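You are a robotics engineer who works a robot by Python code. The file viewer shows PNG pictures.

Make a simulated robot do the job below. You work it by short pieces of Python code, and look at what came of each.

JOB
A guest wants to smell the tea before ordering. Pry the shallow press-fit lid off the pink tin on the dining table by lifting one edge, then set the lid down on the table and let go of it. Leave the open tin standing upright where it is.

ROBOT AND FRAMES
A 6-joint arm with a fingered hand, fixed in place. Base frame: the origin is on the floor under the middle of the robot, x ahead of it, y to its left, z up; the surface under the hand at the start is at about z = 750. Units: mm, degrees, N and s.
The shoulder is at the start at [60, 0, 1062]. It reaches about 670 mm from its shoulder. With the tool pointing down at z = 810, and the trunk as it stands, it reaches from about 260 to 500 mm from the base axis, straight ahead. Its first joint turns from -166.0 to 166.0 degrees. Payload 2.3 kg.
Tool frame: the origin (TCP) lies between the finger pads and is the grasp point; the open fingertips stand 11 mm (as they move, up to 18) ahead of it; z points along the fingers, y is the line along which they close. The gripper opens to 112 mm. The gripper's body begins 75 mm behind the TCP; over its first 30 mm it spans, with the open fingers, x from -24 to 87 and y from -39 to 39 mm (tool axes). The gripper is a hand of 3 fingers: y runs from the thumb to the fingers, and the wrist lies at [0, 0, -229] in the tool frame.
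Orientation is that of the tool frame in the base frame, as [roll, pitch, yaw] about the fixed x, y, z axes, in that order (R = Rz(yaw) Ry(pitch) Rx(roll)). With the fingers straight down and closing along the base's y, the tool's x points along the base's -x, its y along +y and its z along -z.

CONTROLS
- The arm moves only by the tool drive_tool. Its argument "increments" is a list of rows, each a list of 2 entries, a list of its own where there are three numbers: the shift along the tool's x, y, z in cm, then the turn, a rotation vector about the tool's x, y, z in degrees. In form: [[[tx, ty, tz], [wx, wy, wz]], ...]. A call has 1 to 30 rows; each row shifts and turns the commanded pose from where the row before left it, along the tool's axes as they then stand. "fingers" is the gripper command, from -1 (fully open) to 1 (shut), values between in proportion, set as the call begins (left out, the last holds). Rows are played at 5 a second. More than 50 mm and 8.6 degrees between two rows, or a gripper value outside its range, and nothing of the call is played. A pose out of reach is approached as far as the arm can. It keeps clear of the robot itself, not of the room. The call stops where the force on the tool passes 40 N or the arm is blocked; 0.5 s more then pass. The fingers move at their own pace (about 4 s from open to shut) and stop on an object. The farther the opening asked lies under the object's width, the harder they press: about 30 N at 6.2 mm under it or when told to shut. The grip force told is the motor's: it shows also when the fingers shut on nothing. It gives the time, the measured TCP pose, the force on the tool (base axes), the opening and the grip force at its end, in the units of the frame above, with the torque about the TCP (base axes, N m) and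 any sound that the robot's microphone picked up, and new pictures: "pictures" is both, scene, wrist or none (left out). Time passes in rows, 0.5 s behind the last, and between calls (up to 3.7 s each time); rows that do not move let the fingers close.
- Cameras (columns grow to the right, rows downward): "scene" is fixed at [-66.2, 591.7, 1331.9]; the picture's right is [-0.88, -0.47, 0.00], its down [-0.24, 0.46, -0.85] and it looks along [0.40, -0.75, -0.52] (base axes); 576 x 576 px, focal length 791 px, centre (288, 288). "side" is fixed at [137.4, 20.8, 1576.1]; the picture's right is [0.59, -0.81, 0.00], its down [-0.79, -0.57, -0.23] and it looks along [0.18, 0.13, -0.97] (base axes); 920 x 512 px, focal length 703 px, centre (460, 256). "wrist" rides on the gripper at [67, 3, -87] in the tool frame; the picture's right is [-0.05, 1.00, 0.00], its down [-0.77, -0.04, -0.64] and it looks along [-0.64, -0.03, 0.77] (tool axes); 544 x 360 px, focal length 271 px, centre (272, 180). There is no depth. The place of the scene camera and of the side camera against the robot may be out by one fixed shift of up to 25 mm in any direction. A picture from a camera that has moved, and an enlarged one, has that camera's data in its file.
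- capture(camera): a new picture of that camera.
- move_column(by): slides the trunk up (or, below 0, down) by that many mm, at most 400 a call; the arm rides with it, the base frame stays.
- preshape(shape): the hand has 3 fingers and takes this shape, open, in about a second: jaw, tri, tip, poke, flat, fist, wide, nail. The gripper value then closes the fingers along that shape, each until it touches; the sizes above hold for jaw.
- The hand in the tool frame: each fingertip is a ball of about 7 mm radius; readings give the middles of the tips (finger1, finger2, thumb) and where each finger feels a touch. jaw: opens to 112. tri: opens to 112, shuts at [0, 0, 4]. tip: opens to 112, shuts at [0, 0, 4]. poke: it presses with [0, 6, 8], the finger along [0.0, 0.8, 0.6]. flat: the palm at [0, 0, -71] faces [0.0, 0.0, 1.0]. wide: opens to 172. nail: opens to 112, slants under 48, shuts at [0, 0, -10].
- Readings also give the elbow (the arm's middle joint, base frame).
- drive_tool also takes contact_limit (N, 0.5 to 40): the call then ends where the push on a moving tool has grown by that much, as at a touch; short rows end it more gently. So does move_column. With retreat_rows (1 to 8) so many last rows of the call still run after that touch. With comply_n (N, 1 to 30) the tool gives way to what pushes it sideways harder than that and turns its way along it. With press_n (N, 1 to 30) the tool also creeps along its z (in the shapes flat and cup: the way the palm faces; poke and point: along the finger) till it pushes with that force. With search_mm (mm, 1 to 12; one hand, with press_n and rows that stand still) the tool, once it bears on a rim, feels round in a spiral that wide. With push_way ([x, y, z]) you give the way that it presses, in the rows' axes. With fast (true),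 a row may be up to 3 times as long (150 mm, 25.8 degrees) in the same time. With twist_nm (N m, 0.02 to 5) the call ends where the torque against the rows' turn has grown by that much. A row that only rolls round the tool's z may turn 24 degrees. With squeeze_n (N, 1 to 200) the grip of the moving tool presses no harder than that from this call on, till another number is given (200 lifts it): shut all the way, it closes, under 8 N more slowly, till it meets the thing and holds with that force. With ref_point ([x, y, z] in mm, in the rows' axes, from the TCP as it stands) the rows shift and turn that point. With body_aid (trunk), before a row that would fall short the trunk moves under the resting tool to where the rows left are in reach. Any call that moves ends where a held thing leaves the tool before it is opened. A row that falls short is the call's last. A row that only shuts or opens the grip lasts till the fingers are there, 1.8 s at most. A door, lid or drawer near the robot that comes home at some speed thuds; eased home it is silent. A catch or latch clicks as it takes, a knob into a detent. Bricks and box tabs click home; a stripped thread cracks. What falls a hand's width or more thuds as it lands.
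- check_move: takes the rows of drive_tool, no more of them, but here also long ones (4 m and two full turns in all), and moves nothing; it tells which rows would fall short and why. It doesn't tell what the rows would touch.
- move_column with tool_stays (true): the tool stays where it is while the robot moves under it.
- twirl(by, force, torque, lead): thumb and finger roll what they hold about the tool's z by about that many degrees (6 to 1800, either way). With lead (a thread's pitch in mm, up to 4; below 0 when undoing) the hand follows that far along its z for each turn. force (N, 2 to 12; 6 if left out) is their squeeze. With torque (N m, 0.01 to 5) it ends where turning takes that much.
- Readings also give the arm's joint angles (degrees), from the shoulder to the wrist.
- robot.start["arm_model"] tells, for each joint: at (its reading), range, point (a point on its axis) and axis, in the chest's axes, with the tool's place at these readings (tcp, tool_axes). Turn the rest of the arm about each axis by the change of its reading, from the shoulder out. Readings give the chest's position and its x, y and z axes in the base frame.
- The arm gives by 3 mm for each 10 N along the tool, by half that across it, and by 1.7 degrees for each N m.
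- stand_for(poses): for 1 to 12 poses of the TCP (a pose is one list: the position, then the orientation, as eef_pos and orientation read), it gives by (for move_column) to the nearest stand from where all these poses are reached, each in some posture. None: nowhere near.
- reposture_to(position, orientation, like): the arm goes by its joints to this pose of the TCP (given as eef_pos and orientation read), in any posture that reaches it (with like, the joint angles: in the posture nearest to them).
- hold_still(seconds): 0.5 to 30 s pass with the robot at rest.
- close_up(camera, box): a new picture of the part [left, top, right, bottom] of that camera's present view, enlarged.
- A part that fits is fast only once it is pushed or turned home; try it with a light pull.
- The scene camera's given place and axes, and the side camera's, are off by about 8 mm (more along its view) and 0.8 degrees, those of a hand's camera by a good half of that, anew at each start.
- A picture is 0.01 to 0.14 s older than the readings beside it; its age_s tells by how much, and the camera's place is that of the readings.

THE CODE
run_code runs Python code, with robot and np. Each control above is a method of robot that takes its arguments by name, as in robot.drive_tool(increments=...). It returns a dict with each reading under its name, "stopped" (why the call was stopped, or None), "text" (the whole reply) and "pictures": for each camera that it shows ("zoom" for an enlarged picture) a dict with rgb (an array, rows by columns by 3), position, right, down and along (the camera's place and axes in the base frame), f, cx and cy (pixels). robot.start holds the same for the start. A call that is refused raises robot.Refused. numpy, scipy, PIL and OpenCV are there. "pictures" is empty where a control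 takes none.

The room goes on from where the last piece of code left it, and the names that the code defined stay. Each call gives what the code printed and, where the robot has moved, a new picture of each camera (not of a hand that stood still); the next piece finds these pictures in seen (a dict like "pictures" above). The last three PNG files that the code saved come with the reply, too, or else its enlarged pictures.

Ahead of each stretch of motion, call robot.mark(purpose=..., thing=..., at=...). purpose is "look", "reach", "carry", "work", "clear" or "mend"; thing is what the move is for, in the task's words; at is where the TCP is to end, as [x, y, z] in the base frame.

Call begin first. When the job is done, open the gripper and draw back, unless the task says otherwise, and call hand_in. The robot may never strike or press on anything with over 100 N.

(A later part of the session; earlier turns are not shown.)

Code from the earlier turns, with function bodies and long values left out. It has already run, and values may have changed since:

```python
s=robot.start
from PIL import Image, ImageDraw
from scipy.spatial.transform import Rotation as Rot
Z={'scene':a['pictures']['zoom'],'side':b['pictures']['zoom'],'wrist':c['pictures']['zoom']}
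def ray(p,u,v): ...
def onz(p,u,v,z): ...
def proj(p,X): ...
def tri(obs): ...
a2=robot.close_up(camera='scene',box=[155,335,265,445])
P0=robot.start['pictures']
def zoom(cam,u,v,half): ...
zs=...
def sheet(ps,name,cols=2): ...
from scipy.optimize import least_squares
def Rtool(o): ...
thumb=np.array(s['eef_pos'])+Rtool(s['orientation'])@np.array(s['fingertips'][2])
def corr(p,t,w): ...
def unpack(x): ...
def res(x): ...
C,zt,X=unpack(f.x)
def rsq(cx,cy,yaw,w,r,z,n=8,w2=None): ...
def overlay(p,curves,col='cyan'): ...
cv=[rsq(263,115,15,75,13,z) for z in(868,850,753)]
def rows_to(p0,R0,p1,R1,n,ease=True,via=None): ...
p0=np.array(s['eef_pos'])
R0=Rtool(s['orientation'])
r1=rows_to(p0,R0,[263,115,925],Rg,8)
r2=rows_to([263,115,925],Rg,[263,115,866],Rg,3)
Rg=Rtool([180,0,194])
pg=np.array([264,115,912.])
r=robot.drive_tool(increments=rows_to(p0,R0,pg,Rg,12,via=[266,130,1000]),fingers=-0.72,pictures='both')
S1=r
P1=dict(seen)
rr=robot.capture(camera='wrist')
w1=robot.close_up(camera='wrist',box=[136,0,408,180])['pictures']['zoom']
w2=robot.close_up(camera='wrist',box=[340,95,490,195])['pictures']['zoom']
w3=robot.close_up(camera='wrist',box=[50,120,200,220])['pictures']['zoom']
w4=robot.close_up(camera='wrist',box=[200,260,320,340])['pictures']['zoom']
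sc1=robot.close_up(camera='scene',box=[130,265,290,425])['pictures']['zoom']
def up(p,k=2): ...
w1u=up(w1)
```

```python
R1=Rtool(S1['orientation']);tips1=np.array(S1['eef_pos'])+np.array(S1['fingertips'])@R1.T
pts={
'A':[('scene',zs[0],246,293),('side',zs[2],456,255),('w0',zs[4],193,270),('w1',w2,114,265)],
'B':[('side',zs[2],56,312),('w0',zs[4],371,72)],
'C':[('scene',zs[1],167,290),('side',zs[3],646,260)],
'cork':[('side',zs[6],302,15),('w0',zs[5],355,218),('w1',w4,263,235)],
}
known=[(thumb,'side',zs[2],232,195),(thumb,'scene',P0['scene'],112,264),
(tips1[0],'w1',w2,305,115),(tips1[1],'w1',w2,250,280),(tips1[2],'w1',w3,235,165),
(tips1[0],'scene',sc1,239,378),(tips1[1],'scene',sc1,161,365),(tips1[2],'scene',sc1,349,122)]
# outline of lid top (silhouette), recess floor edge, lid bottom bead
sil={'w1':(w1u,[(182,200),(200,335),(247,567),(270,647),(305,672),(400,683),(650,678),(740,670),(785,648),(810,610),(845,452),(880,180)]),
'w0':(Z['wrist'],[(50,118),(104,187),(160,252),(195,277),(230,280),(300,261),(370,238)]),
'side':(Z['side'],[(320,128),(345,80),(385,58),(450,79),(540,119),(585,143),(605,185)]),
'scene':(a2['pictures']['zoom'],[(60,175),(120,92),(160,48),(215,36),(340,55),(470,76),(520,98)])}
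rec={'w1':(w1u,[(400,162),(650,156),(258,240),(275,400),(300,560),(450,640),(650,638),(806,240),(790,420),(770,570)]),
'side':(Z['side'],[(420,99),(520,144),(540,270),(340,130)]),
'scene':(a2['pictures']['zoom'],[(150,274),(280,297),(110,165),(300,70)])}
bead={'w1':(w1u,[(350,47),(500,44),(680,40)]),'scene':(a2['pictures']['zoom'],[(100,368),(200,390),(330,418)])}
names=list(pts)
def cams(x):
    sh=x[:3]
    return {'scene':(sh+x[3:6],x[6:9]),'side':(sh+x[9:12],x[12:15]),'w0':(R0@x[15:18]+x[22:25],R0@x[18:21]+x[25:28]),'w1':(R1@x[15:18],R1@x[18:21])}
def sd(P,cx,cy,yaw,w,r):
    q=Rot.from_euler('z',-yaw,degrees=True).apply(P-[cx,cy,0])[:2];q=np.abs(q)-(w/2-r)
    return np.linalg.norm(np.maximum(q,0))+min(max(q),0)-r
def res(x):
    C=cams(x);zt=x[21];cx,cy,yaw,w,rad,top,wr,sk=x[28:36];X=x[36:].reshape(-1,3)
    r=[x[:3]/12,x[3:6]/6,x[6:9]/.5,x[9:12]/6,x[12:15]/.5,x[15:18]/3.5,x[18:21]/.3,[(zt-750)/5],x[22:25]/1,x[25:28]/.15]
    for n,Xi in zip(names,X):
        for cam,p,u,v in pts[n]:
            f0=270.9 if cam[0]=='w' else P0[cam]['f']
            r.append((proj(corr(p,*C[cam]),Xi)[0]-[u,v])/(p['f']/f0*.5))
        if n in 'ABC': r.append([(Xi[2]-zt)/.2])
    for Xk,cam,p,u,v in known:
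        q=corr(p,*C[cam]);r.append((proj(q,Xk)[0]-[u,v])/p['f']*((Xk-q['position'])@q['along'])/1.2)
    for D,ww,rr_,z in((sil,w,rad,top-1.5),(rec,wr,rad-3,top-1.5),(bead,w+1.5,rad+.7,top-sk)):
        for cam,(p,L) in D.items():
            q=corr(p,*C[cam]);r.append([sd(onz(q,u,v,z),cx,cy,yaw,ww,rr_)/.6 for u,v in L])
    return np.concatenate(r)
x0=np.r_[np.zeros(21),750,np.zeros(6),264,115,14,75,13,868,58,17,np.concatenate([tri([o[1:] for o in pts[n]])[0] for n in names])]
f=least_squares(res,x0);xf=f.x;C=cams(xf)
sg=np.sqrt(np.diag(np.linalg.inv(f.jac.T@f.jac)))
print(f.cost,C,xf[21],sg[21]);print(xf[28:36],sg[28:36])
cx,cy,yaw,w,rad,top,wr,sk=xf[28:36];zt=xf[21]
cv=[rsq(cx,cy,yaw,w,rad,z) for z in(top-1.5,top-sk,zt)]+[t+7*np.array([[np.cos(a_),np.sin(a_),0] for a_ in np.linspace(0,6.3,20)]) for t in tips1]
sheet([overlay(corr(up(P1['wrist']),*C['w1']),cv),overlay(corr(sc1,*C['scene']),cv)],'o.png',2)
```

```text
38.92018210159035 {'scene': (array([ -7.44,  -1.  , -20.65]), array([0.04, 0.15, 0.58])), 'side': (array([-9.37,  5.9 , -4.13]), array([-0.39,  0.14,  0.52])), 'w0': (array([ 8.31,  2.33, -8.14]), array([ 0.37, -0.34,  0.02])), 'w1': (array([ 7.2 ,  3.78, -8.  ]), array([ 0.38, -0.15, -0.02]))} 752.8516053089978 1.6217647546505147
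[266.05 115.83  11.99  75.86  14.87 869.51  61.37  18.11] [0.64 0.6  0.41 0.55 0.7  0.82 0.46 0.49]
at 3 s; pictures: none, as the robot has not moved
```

View /workdir/runs/start0/o.png

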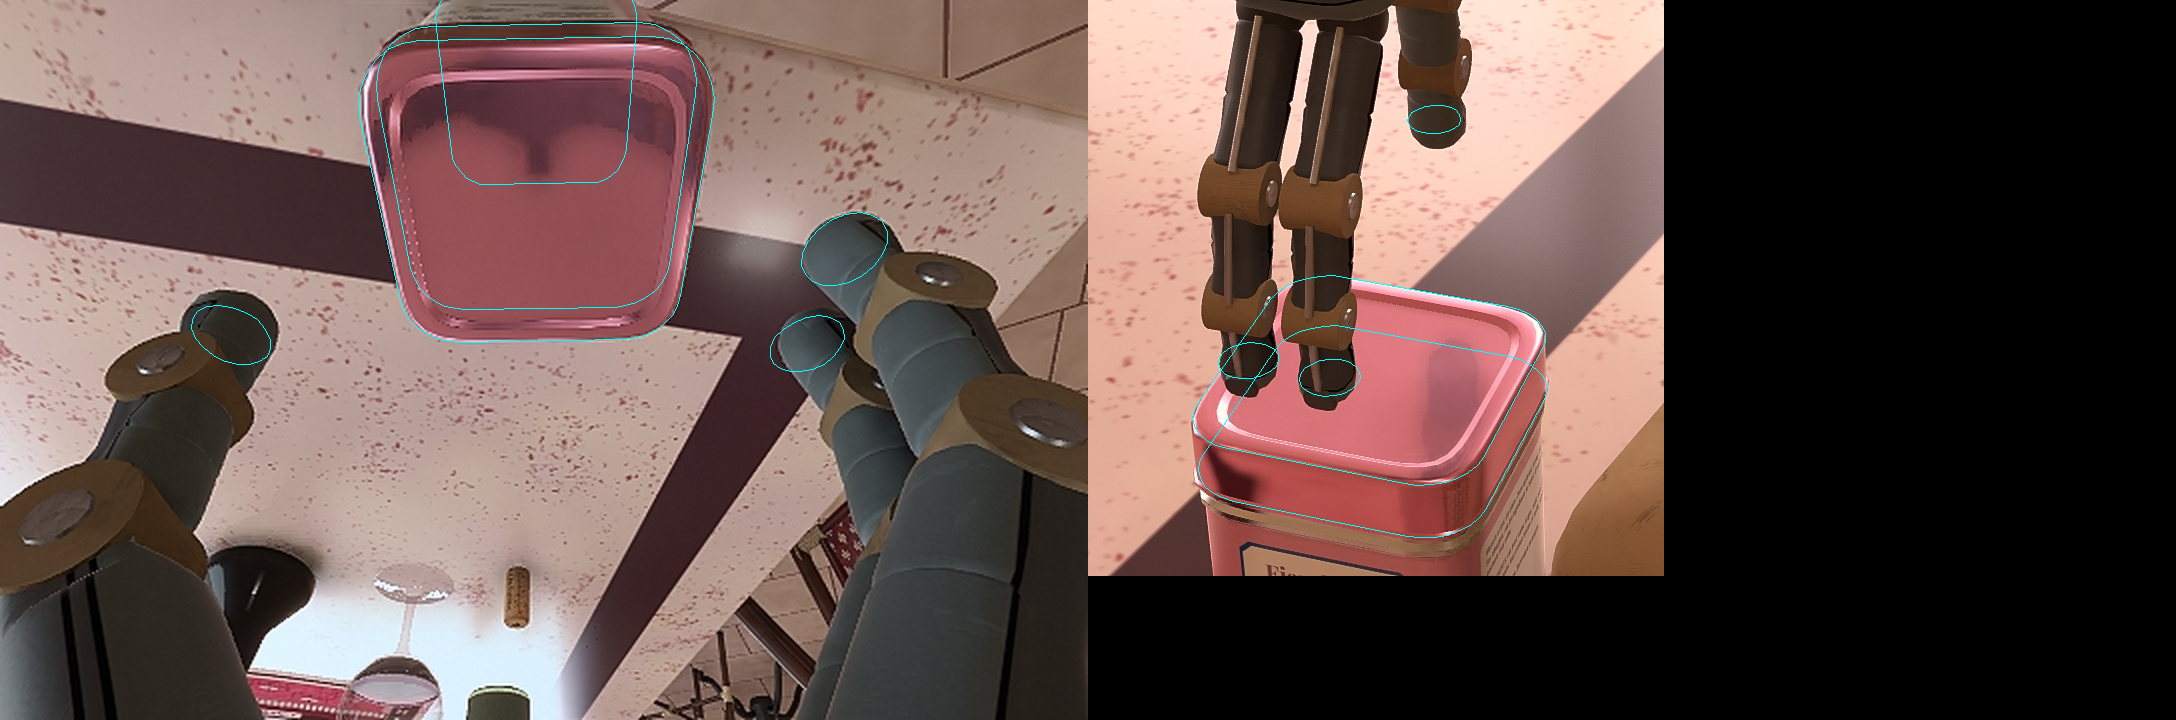

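```python
print(f.fun[:28]);print(f.fun[28:53]);print(f.fun[53:69]);print(f.fun[69:]); print(tips1)
```

```text
[-0.62  0.18 -0.92  0.01 -0.53 -1.61  0.08  0.29  1.16 -0.32  0.62  1.15
 -0.79  0.28  1.05 -2.25  0.55  2.3  -1.1  -0.8   0.07  0.57  0.43  0.43
 -0.1   0.28 -0.69  0.26]
[ 0.06  0.18 -0.31  0.   -0.16 -0.01 -0.25  0.27  0.02  0.07 -0.28 -0.11
 -0.23 -0.01  0.04  0.07  0.03 -0.03  0.01 -0.13  0.09  0.09  0.49 -0.12
 -0.23]
[-2.04 -1.45  0.74  1.91 -0.64 -0.39 -1.79 -0.06  0.39  0.7   0.54 -0.11
 -0.05 -0.84 -0.56 -0.54]
[-1.34 -0.42  0.37  2.37  1.68 -0.66 -0.87 -0.84  0.2  -0.5   0.51 -0.41
  0.64  0.78 -1.11  0.01 -0.1   0.46 -0.58 -0.72 -0.73  0.49  0.91  0.77
  0.18  0.34  0.01 -0.47 -0.01 -0.68 -0.35  0.77 -0.38 -0.21  0.06 -0.97
 -0.29  0.55 -0.96 -0.55 -0.49  0.35  0.64 -0.84 -1.17 -0.1   3.    0.69
 -0.3   0.02  0.95 -0.35 -0.28 -0.13 -0.68  0.05  0.74]
[[243.38 164.55 908.35]
 [263.43 168.47 908.52]
 [281.02  59.92 909.51]]
at 3 s; pictures: none, as the robot has not moved
```

```python
def pose(r): return np.array(r['eef_pos']),Rtool(r['orientation'])
Rg=Rtool([180,0,192.2]);pg=np.array([266,116.2,864.5])
robot.mark(purpose='reach',thing='lid of the pink tin',at=pg.tolist())
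r=robot.drive_tool(increments=rows_to(*pose(S1),pg,Rg,6),contact_limit=5)
print(r['text']);S2=r
sc2=robot.close_up(camera='scene',box=[140,310,280,450])['pictures']['zoom']
```

```text
time_s: 5.8
eef_pos: [263.8, 114.6, 863.5]
orientation: [-179.8, -0.4, -167.6]
force: [-0.3, -0.7, 1.3]
moment: [-0.01, 0.03, 0.01]
opening: 94.1
grasp_force: 0.1
shape: jaw
fingertips: [[10.7, 54.7, 4.2], [-9.7, 53.7, 4.1], [-0.7, -55.9, 2.7]]
joint angles: [-29.0, 21.2, 0.0, 130.8, -8.4, 32.9, -81.8]
elbow: [154.8, 53.3, 1266.5]
joints allow a turn about the tool's z of: [250.0, -90.0]
trunk travel left (down, up): [-417.0, 173.0]
chest position: [-1.1, 1.4, 1060.8]
chest axes: [[1.0, 0.0, 0.0006], [0.0, 1.0, -0.0016], [-0.0006, 0.0016, 1.0]]
at 6 s; pictures: scene, wrist, side, 028_zoom.png
```

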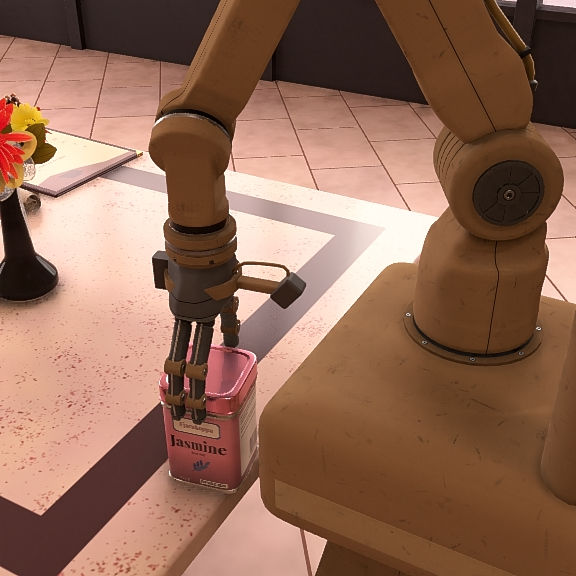

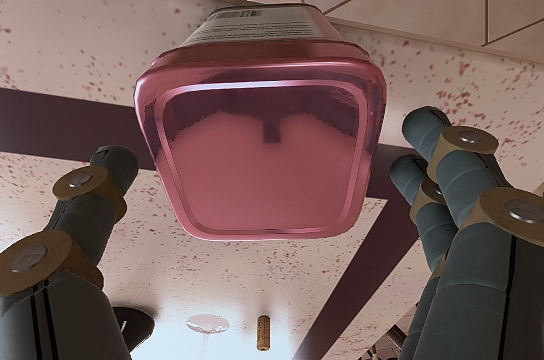

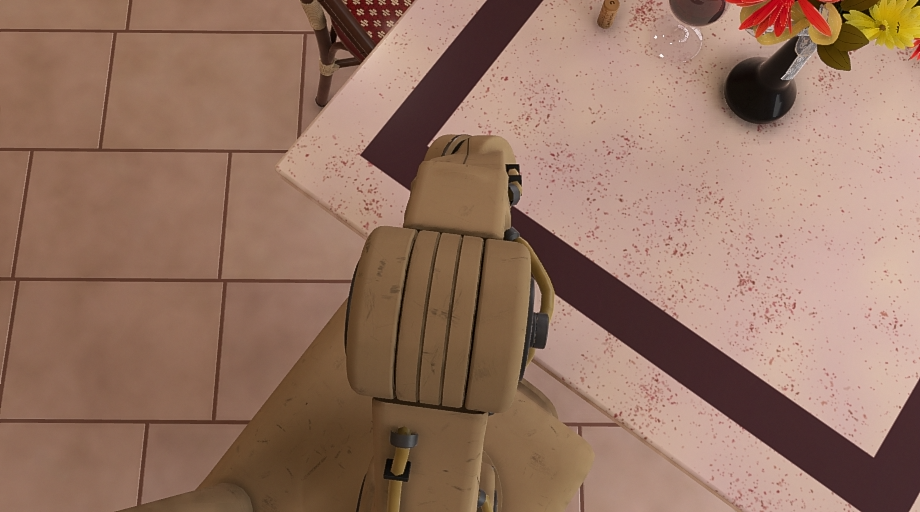

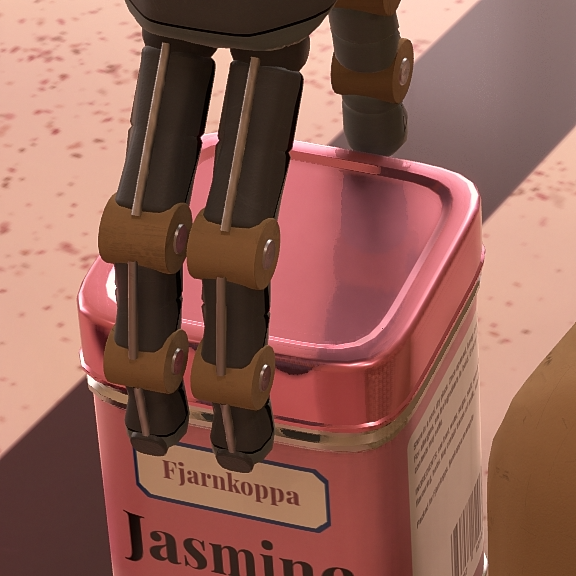

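```python
P2=dict(seen)
def tipsW(r): p,R=pose(r);return p+np.array(r['fingertips'])@R.T
def circ(t,rad=7): return t+rad*np.array([[np.cos(a_),np.sin(a_),0] for a_ in np.linspace(0,6.3,20)])
def wc(p,r): R=pose(r)[1];return corr(p,R@xf[15:18],R@xf[18:21])
cv=[rsq(cx,cy,yaw,w,rad,z) for z in(top-1.5,top-sk)]+[rsq(cx,cy,yaw,wr,rad-3,top-1.5)]+[circ(t) for t in tipsW(S2)]
sheet([overlay(wc(up(P2['wrist']),S2),cv),overlay(corr(sc2,*C['scene']),cv)],'o.png',2)
print(P2['wrist']['position'],tipsW(S2))
```

```text
[198.6 103.1 950.1] [[241.58 165.71 859.18]
 [261.72 169.11 859.14]
 [276.47  60.14 860.99]]
at 6 s; pictures: none, as the robot has not moved
```

View /workdir/runs/start0/o.png

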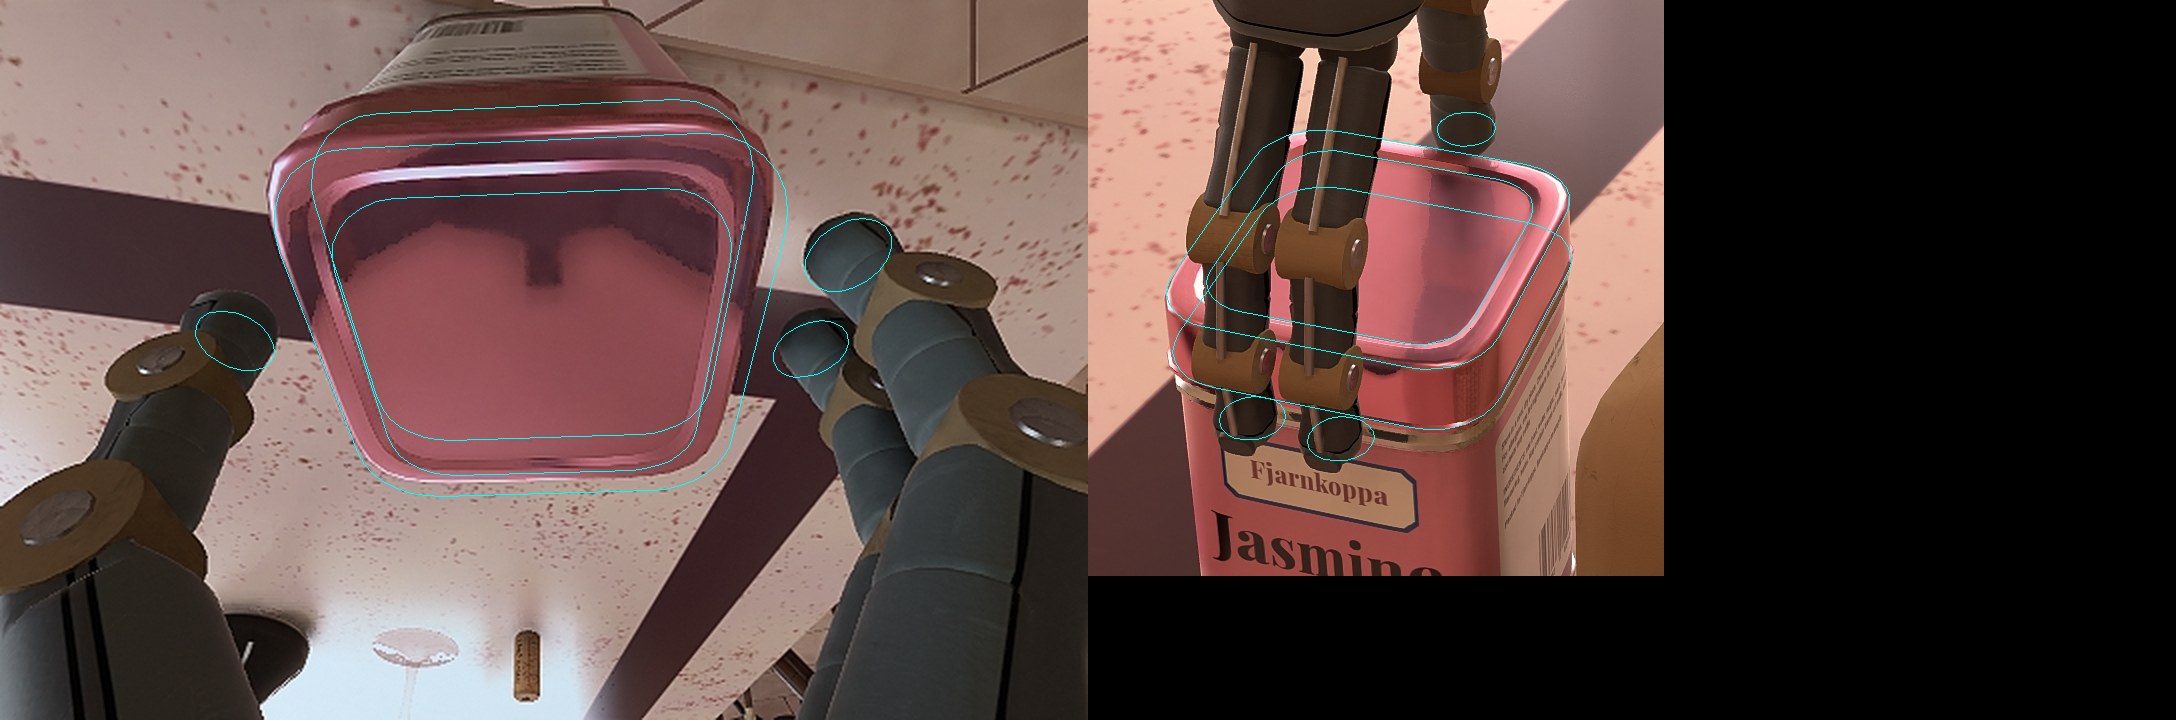

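```python
zero=[[0,0,0],[0,0,0]]
robot.mark(purpose='reach',thing='lid of the pink tin',at=pg.tolist())
r=robot.drive_tool(increments=[zero]*3,fingers=1,squeeze_n=28)
print(r['text']);S3=r
sc3=robot.close_up(camera='scene',box=[120,315,305,500])['pictures']['zoom']
```

```text
time_s: 7.4
eef_pos: [263.9, 114.9, 863.9]
orientation: [-179.8, -0.3, -167.7]
force: [-0.1, 0.8, 1.7]
mean force: [-0.09, 0.58, 0.17]
moment: [-0.01, -0.03, 0.0]
opening: 71.6
grasp_force: 27.9
shape: jaw
fingertips: [[10.1, 43.0, 3.8], [-10.1, 43.4, 4.0], [0.1, -46.4, 4.2]]
touch: [[10.6, 39.6, 4.0], [-9.8, 39.6, 4.2], [0.1, -41.8, 1.8]]
joint angles: [-29.0, 21.2, 0.0, 130.8, -8.4, 32.9, -81.8]
elbow: [154.8, 53.3, 1266.5]
joints allow a turn about the tool's z of: [250.0, -90.0]
trunk travel left (down, up): [-417.0, 173.0]
chest position: [-1.1, 1.5, 1060.8]
chest axes: [[1.0, 0.0, 0.0007], [0.0, 1.0, -0.0017], [-0.0007, 0.0017, 1.0]]
at 7 s; pictures: scene, wrist, side, 031_zoom.png
```

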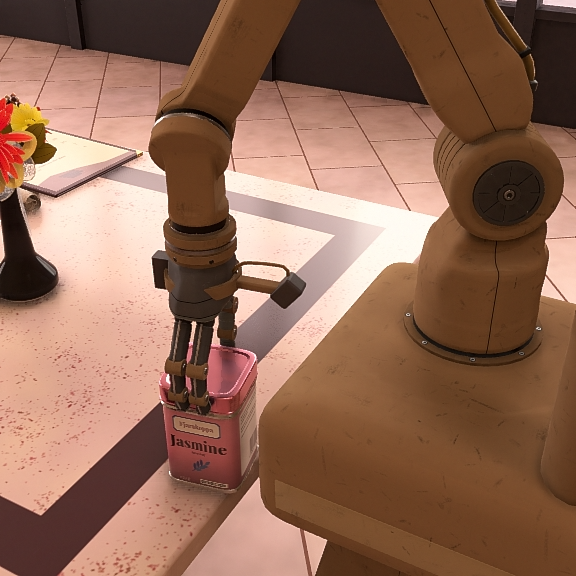

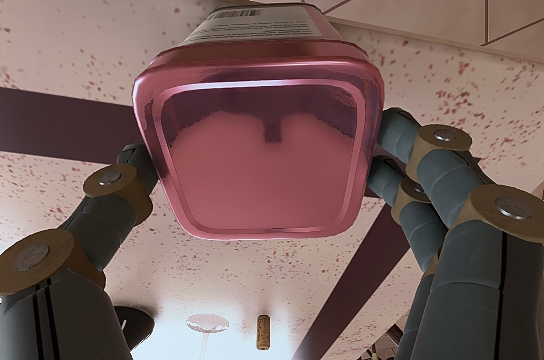

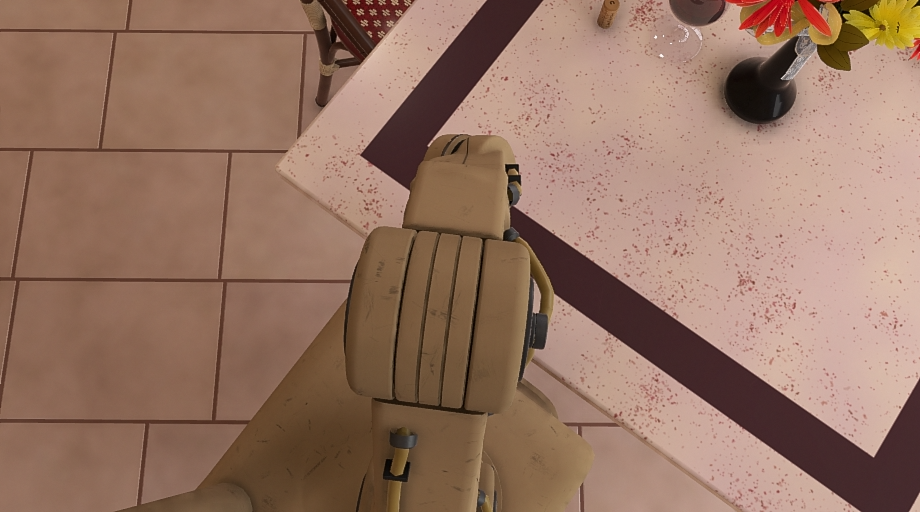

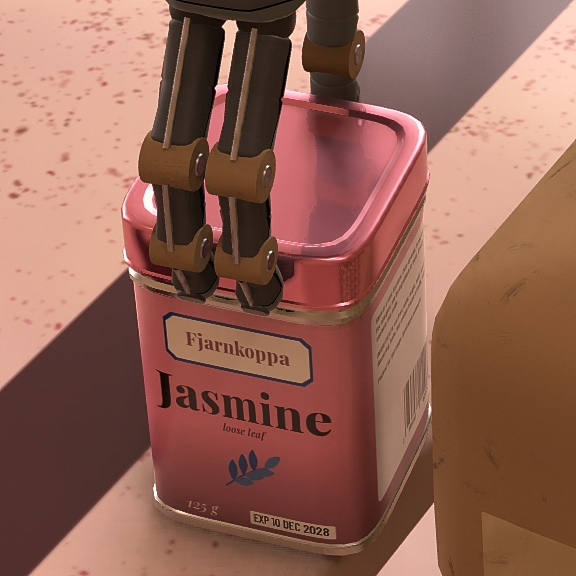

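```python
robot.mark(purpose='work',thing='lid of the pink tin',at=[266,116,870])
r=robot.drive_tool(increments=[[[0,0,0],[-0.8,0,0]]]*5,ref_point=[0,-39,-2],press_n=8)
print(r['text']);S4=r
sc4=robot.close_up(camera='scene',box=[120,315,305,500])['pictures']['zoom']
```

```text
time_s: 8.7
eef_pos: [264.6, 114.3, 864.0]
orientation: [177.4, 0.1, -167.8]
force: [0.4, -3.3, 8.1]
moment: [-0.6, -0.13, 0.01]
opening: 70.4
grasp_force: 27.9
shape: jaw
fingertips: [[9.2, 41.6, 3.5], [-10.1, 42.2, 4.1], [-0.5, -47.1, 2.8]]
touch: [[9.9, 39.1, 3.3], [-10.6, 39.1, 3.8], [-0.1, -42.7, 0.1]]
joint angles: [-26.3, 20.6, 0.0, 132.1, -2.2, 31.0, -88.9]
elbow: [159.5, 49.4, 1268.1]
joints allow a turn about the tool's z of: [260.0, -80.0]
trunk travel left (down, up): [-417.0, 173.0]
chest position: [-1.0, 0.8, 1062.2]
chest axes: [[1.0, -0.0001, 0.0011], [0.0001, 1.0, -0.0009], [-0.0011, 0.0009, 1.0]]
at 9 s; pictures: scene, wrist, side, 034_zoom.png
```

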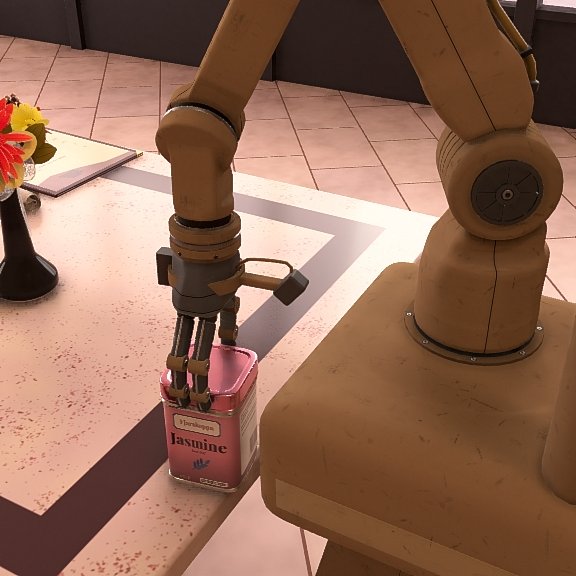

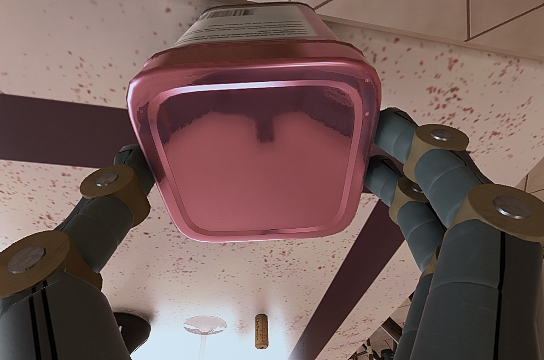

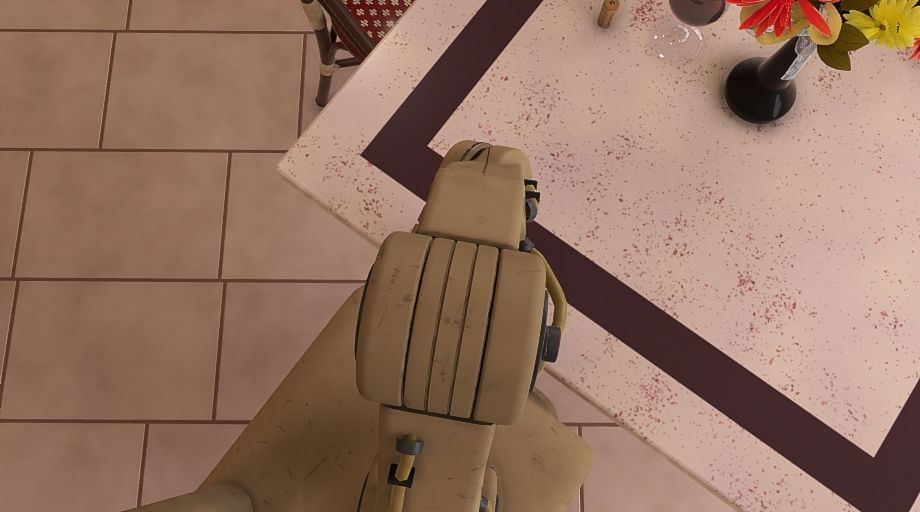

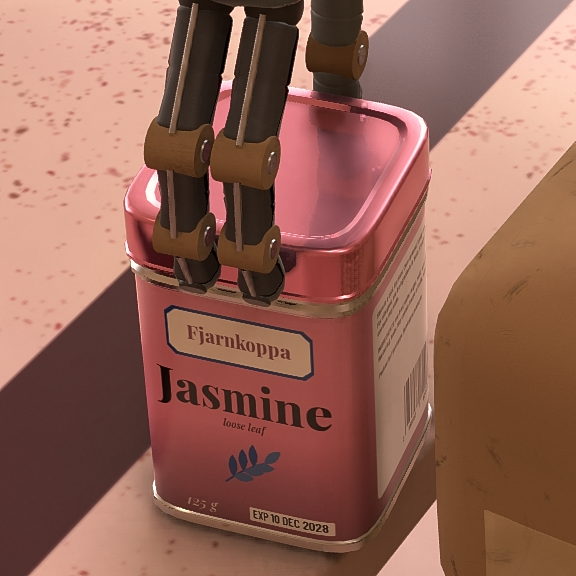

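```python
r=robot.drive_tool(increments=[[[0,0,0],[-0.7,0,0]]]*4,ref_point=[0,-39,-2],press_n=11)
print(r['text']);S5=r
sc5=robot.close_up(camera='scene',box=[120,315,305,500])['pictures']['zoom']
```

```text
time_s: 9.8
eef_pos: [266.7, 112.6, 862.6]
orientation: [175.0, 0.0, -168.0]
force: [-0.4, -4.3, 8.9]
moment: [-0.81, -0.14, -0.09]
opening: 70.0
grasp_force: 28.3
shape: jaw
fingertips: [[9.4, 42.4, 4.8], [-10.1, 42.2, 4.1], [-0.7, -47.9, 2.8]]
touch: [[10.3, 38.0, 3.3], [-10.6, 37.5, 4.1], [0.4, -43.7, 0.6]]
joint angles: [-23.7, 20.4, 0.0, 132.7, 3.6, 30.5, -96.3]
elbow: [157.0, 45.0, 1264.8]
joints allow a turn about the tool's z of: [270.0, -70.0]
trunk travel left (down, up): [-417.0, 173.0]
chest position: [-1.1, 0.4, 1062.2]
chest axes: [[1.0, 0.0, 0.0012], [0.0, 1.0, -0.0004], [-0.0012, 0.0004, 1.0]]
at 10 s; pictures: scene, wrist, side, 037_zoom.png
```

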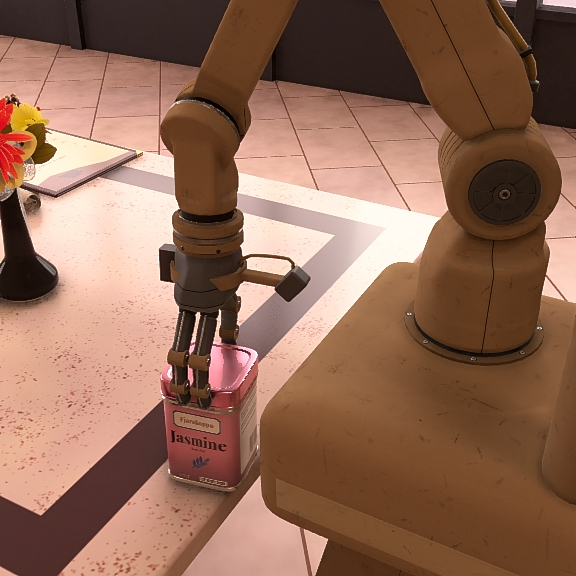

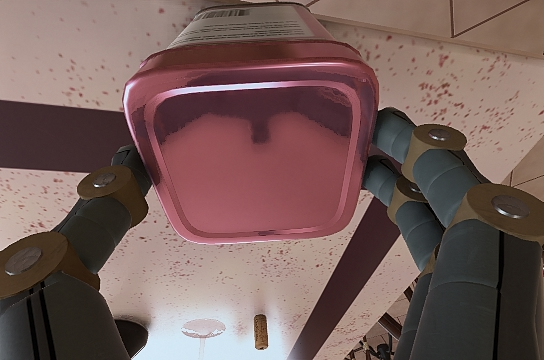

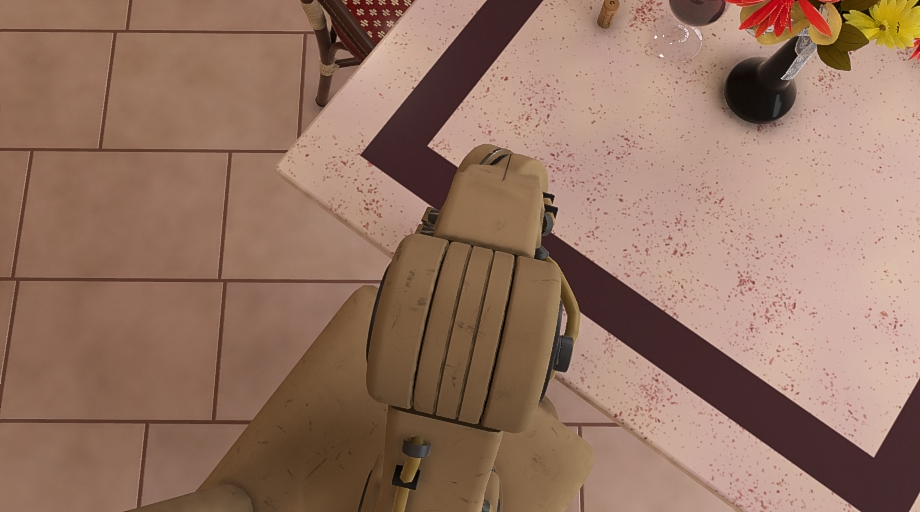

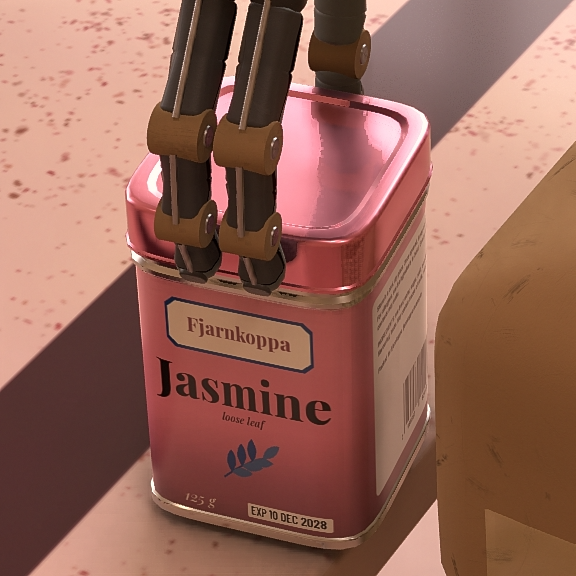

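```python
import cv2
Rt=Rot.from_euler('z',yaw,degrees=True).as_matrix();ct=np.array([cx,cy,zt])
def hit(p,u,v):
    o,d=ray(p,u,v);o=Rt.T@(o-ct);d=Rt.T@d
    lo=np.array([-37.3,-37.3,0]);hi=np.array([37.3,37.3,top-zt])
    t1=(lo-o)/d;t2=(hi-o)/d;tn=np.minimum(t1,t2).max();tf=np.maximum(t1,t2).min()
    return o+tn*d if tn<tf else None
q3=corr(sc3,*C['scene']);g3=cv2.cvtColor(sc3['rgb'],cv2.COLOR_RGB2GRAY)
m=np.zeros_like(g3);cv2.fillPoly(m,[np.array([(155,312),(320,335),(378,320),(416,245),(424,410),(380,505),(345,538),(175,512)])],255)
F3=cv2.goodFeaturesToTrack(g3,200,0.02,5,mask=m)
def tinpose(p):
    g=cv2.cvtColor(p['rgb'],cv2.COLOR_RGB2GRAY)
    F,st,er=cv2.calcOpticalFlowPyrLK(g3,g,F3,None,winSize=(21,21),maxLevel=4)
    X=[];U=[]
    for a_,b_,s_ in zip(F3[:,0],F[:,0],st[:,0]):
        h=hit(q3,*a_)
        if s_ and h is not None: X.append(h);U.append(b_)
    X=np.array(X);U=np.array(U)
    def rs(x):
        Rr=Rot.from_rotvec(np.radians(x[3:]))
        low=(Rr.apply(rsq(0,0,0,75,14,0))+x[:3])[:,2].min()
        return np.r_[(proj(q3,(Rr.apply(X)+x[:3])@Rt.T+ct)-U).ravel(),low*2]
    f=least_squares(rs,np.array([0,0,0,.1,.01,0]),loss='soft_l1',f_scale=.5)
    return f.x,np.median(np.abs(f.fun))
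for p in(sc4,sc5): print(tinpose(p))
z5=robot.close_up(camera='scene',box=[160,345,265,450])['pictures']['zoom']
z6=robot.close_up(camera='wrist',box=[120,0,390,130])['pictures']['zoom']
```

```text
(array([ 0.05,  0.05,  0.51,  1.08,  0.02, -0.18]), np.float64(0.055112295493586316))
(array([ 0.35,  0.56,  1.26,  2.53,  0.06, -0.37]), np.float64(0.12014045813162966))
at 10 s; pictures: 039_zoom.png, 040_zoom.png
```

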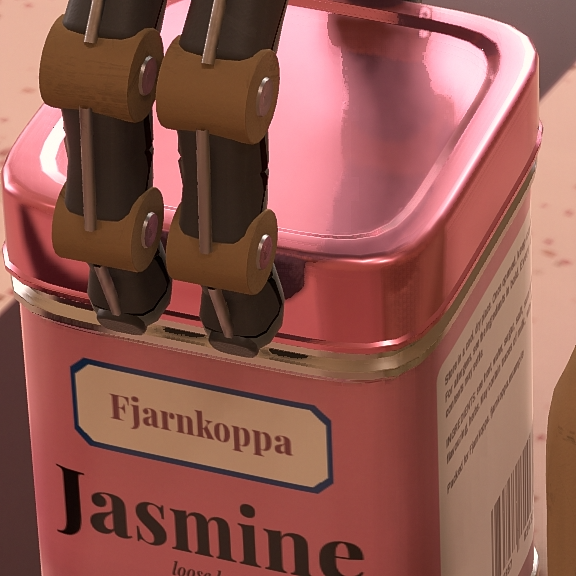

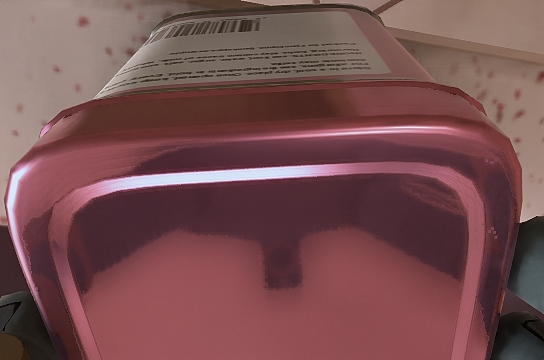

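```python
r=robot.drive_tool(increments=[zero]*2+[[[0,0.1,0],[-0.25,0,0]]]*5+[zero]*2,ref_point=[0,-39,-2],press_n=17,squeeze_n=35)
print(r['text']);S6=r
sc6=robot.close_up(camera='scene',box=[120,315,305,500])['pictures']['zoom'];print(tinpose(sc6))
```

```text
time_s: 11.8
eef_pos: [263.7, 118.1, 858.2]
orientation: [174.0, 0.3, -167.5]
force: [1.5, -3.8, 15.3]
mean force: [1.22, -4.89, 13.25]
moment: [-0.94, -0.2, -0.03]
opening: 69.3
grasp_force: 29.5
shape: jaw
fingertips: [[9.4, 42.4, 4.8], [-10.1, 42.2, 4.1], [-0.7, -47.9, 2.8]]
touch: [[9.7, 37.7, 4.4], [-10.3, 38.2, 4.1], [0.2, -44.3, 2.6]]
joint angles: [-24.2, 21.4, 0.0, 133.1, 7.0, 28.5, -98.5]
elbow: [162.4, 44.7, 1264.9]
joints allow a turn about the tool's z of: [270.0, -70.0]
trunk travel left (down, up): [-417.0, 173.0]
chest position: [-1.4, -0.0, 1062.0]
chest axes: [[1.0, -0.0001, 0.0013], [0.0001, 1.0, -0.0003], [-0.0013, 0.0003, 1.0]]
(array([-0.07,  1.13,  0.03, -0.12,  0.01,  0.23]), np.float64(0.0305401070879725))
at 12 s; pictures: scene, wrist, side, 042_zoom.png
```

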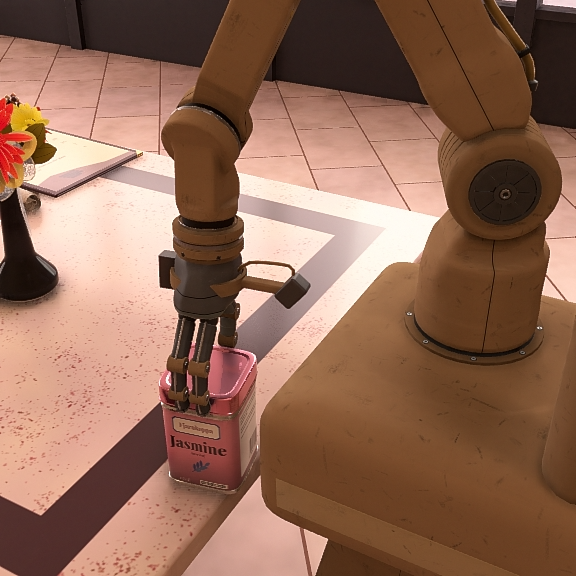

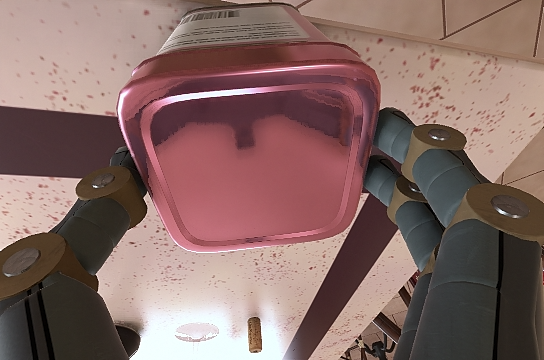

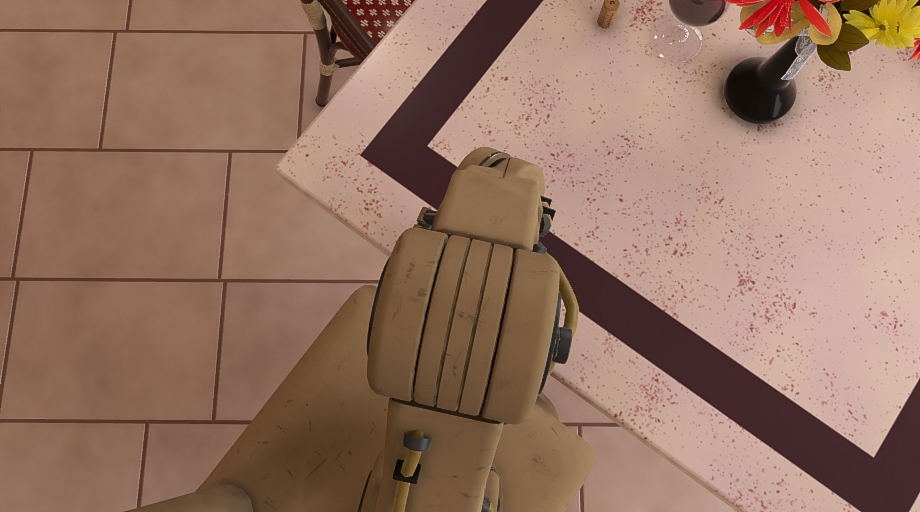

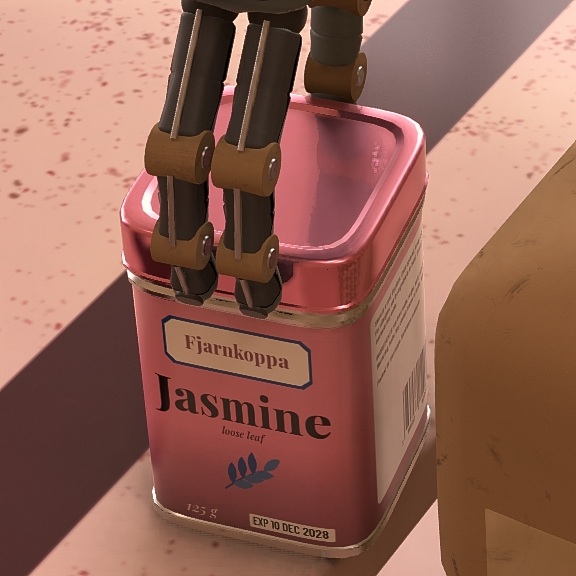

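```python
n2=robot.close_up(camera='scene',box=[155,335,265,445])['pictures']['zoom']
o2=a2['pictures']['zoom']
def crop(p,b,k): 
    im=Image.fromarray(p['rgb']).crop(b);return {'rgb':np.array(im.resize((im.width*k,im.height*k),Image.BICUBIC))}
sheet([crop(o2,(290,150,560,480),3),crop(n2,(290,150,560,480),3)],'a.png')
sheet([crop(o2,(0,220,160,440),4),crop(n2,(0,220,160,440),4)],'b.png')
t1_=robot.close_up(camera='wrist',box=[60,60,240,220])['pictures']['zoom']
t2_=robot.close_up(camera='wrist',box=[300,50,480,210])['pictures']['zoom']
sheet([up(t1_),up(t2_)],'c.png',1)
```

```text
at 12 s; pictures: a.png, b.png, c.png
```

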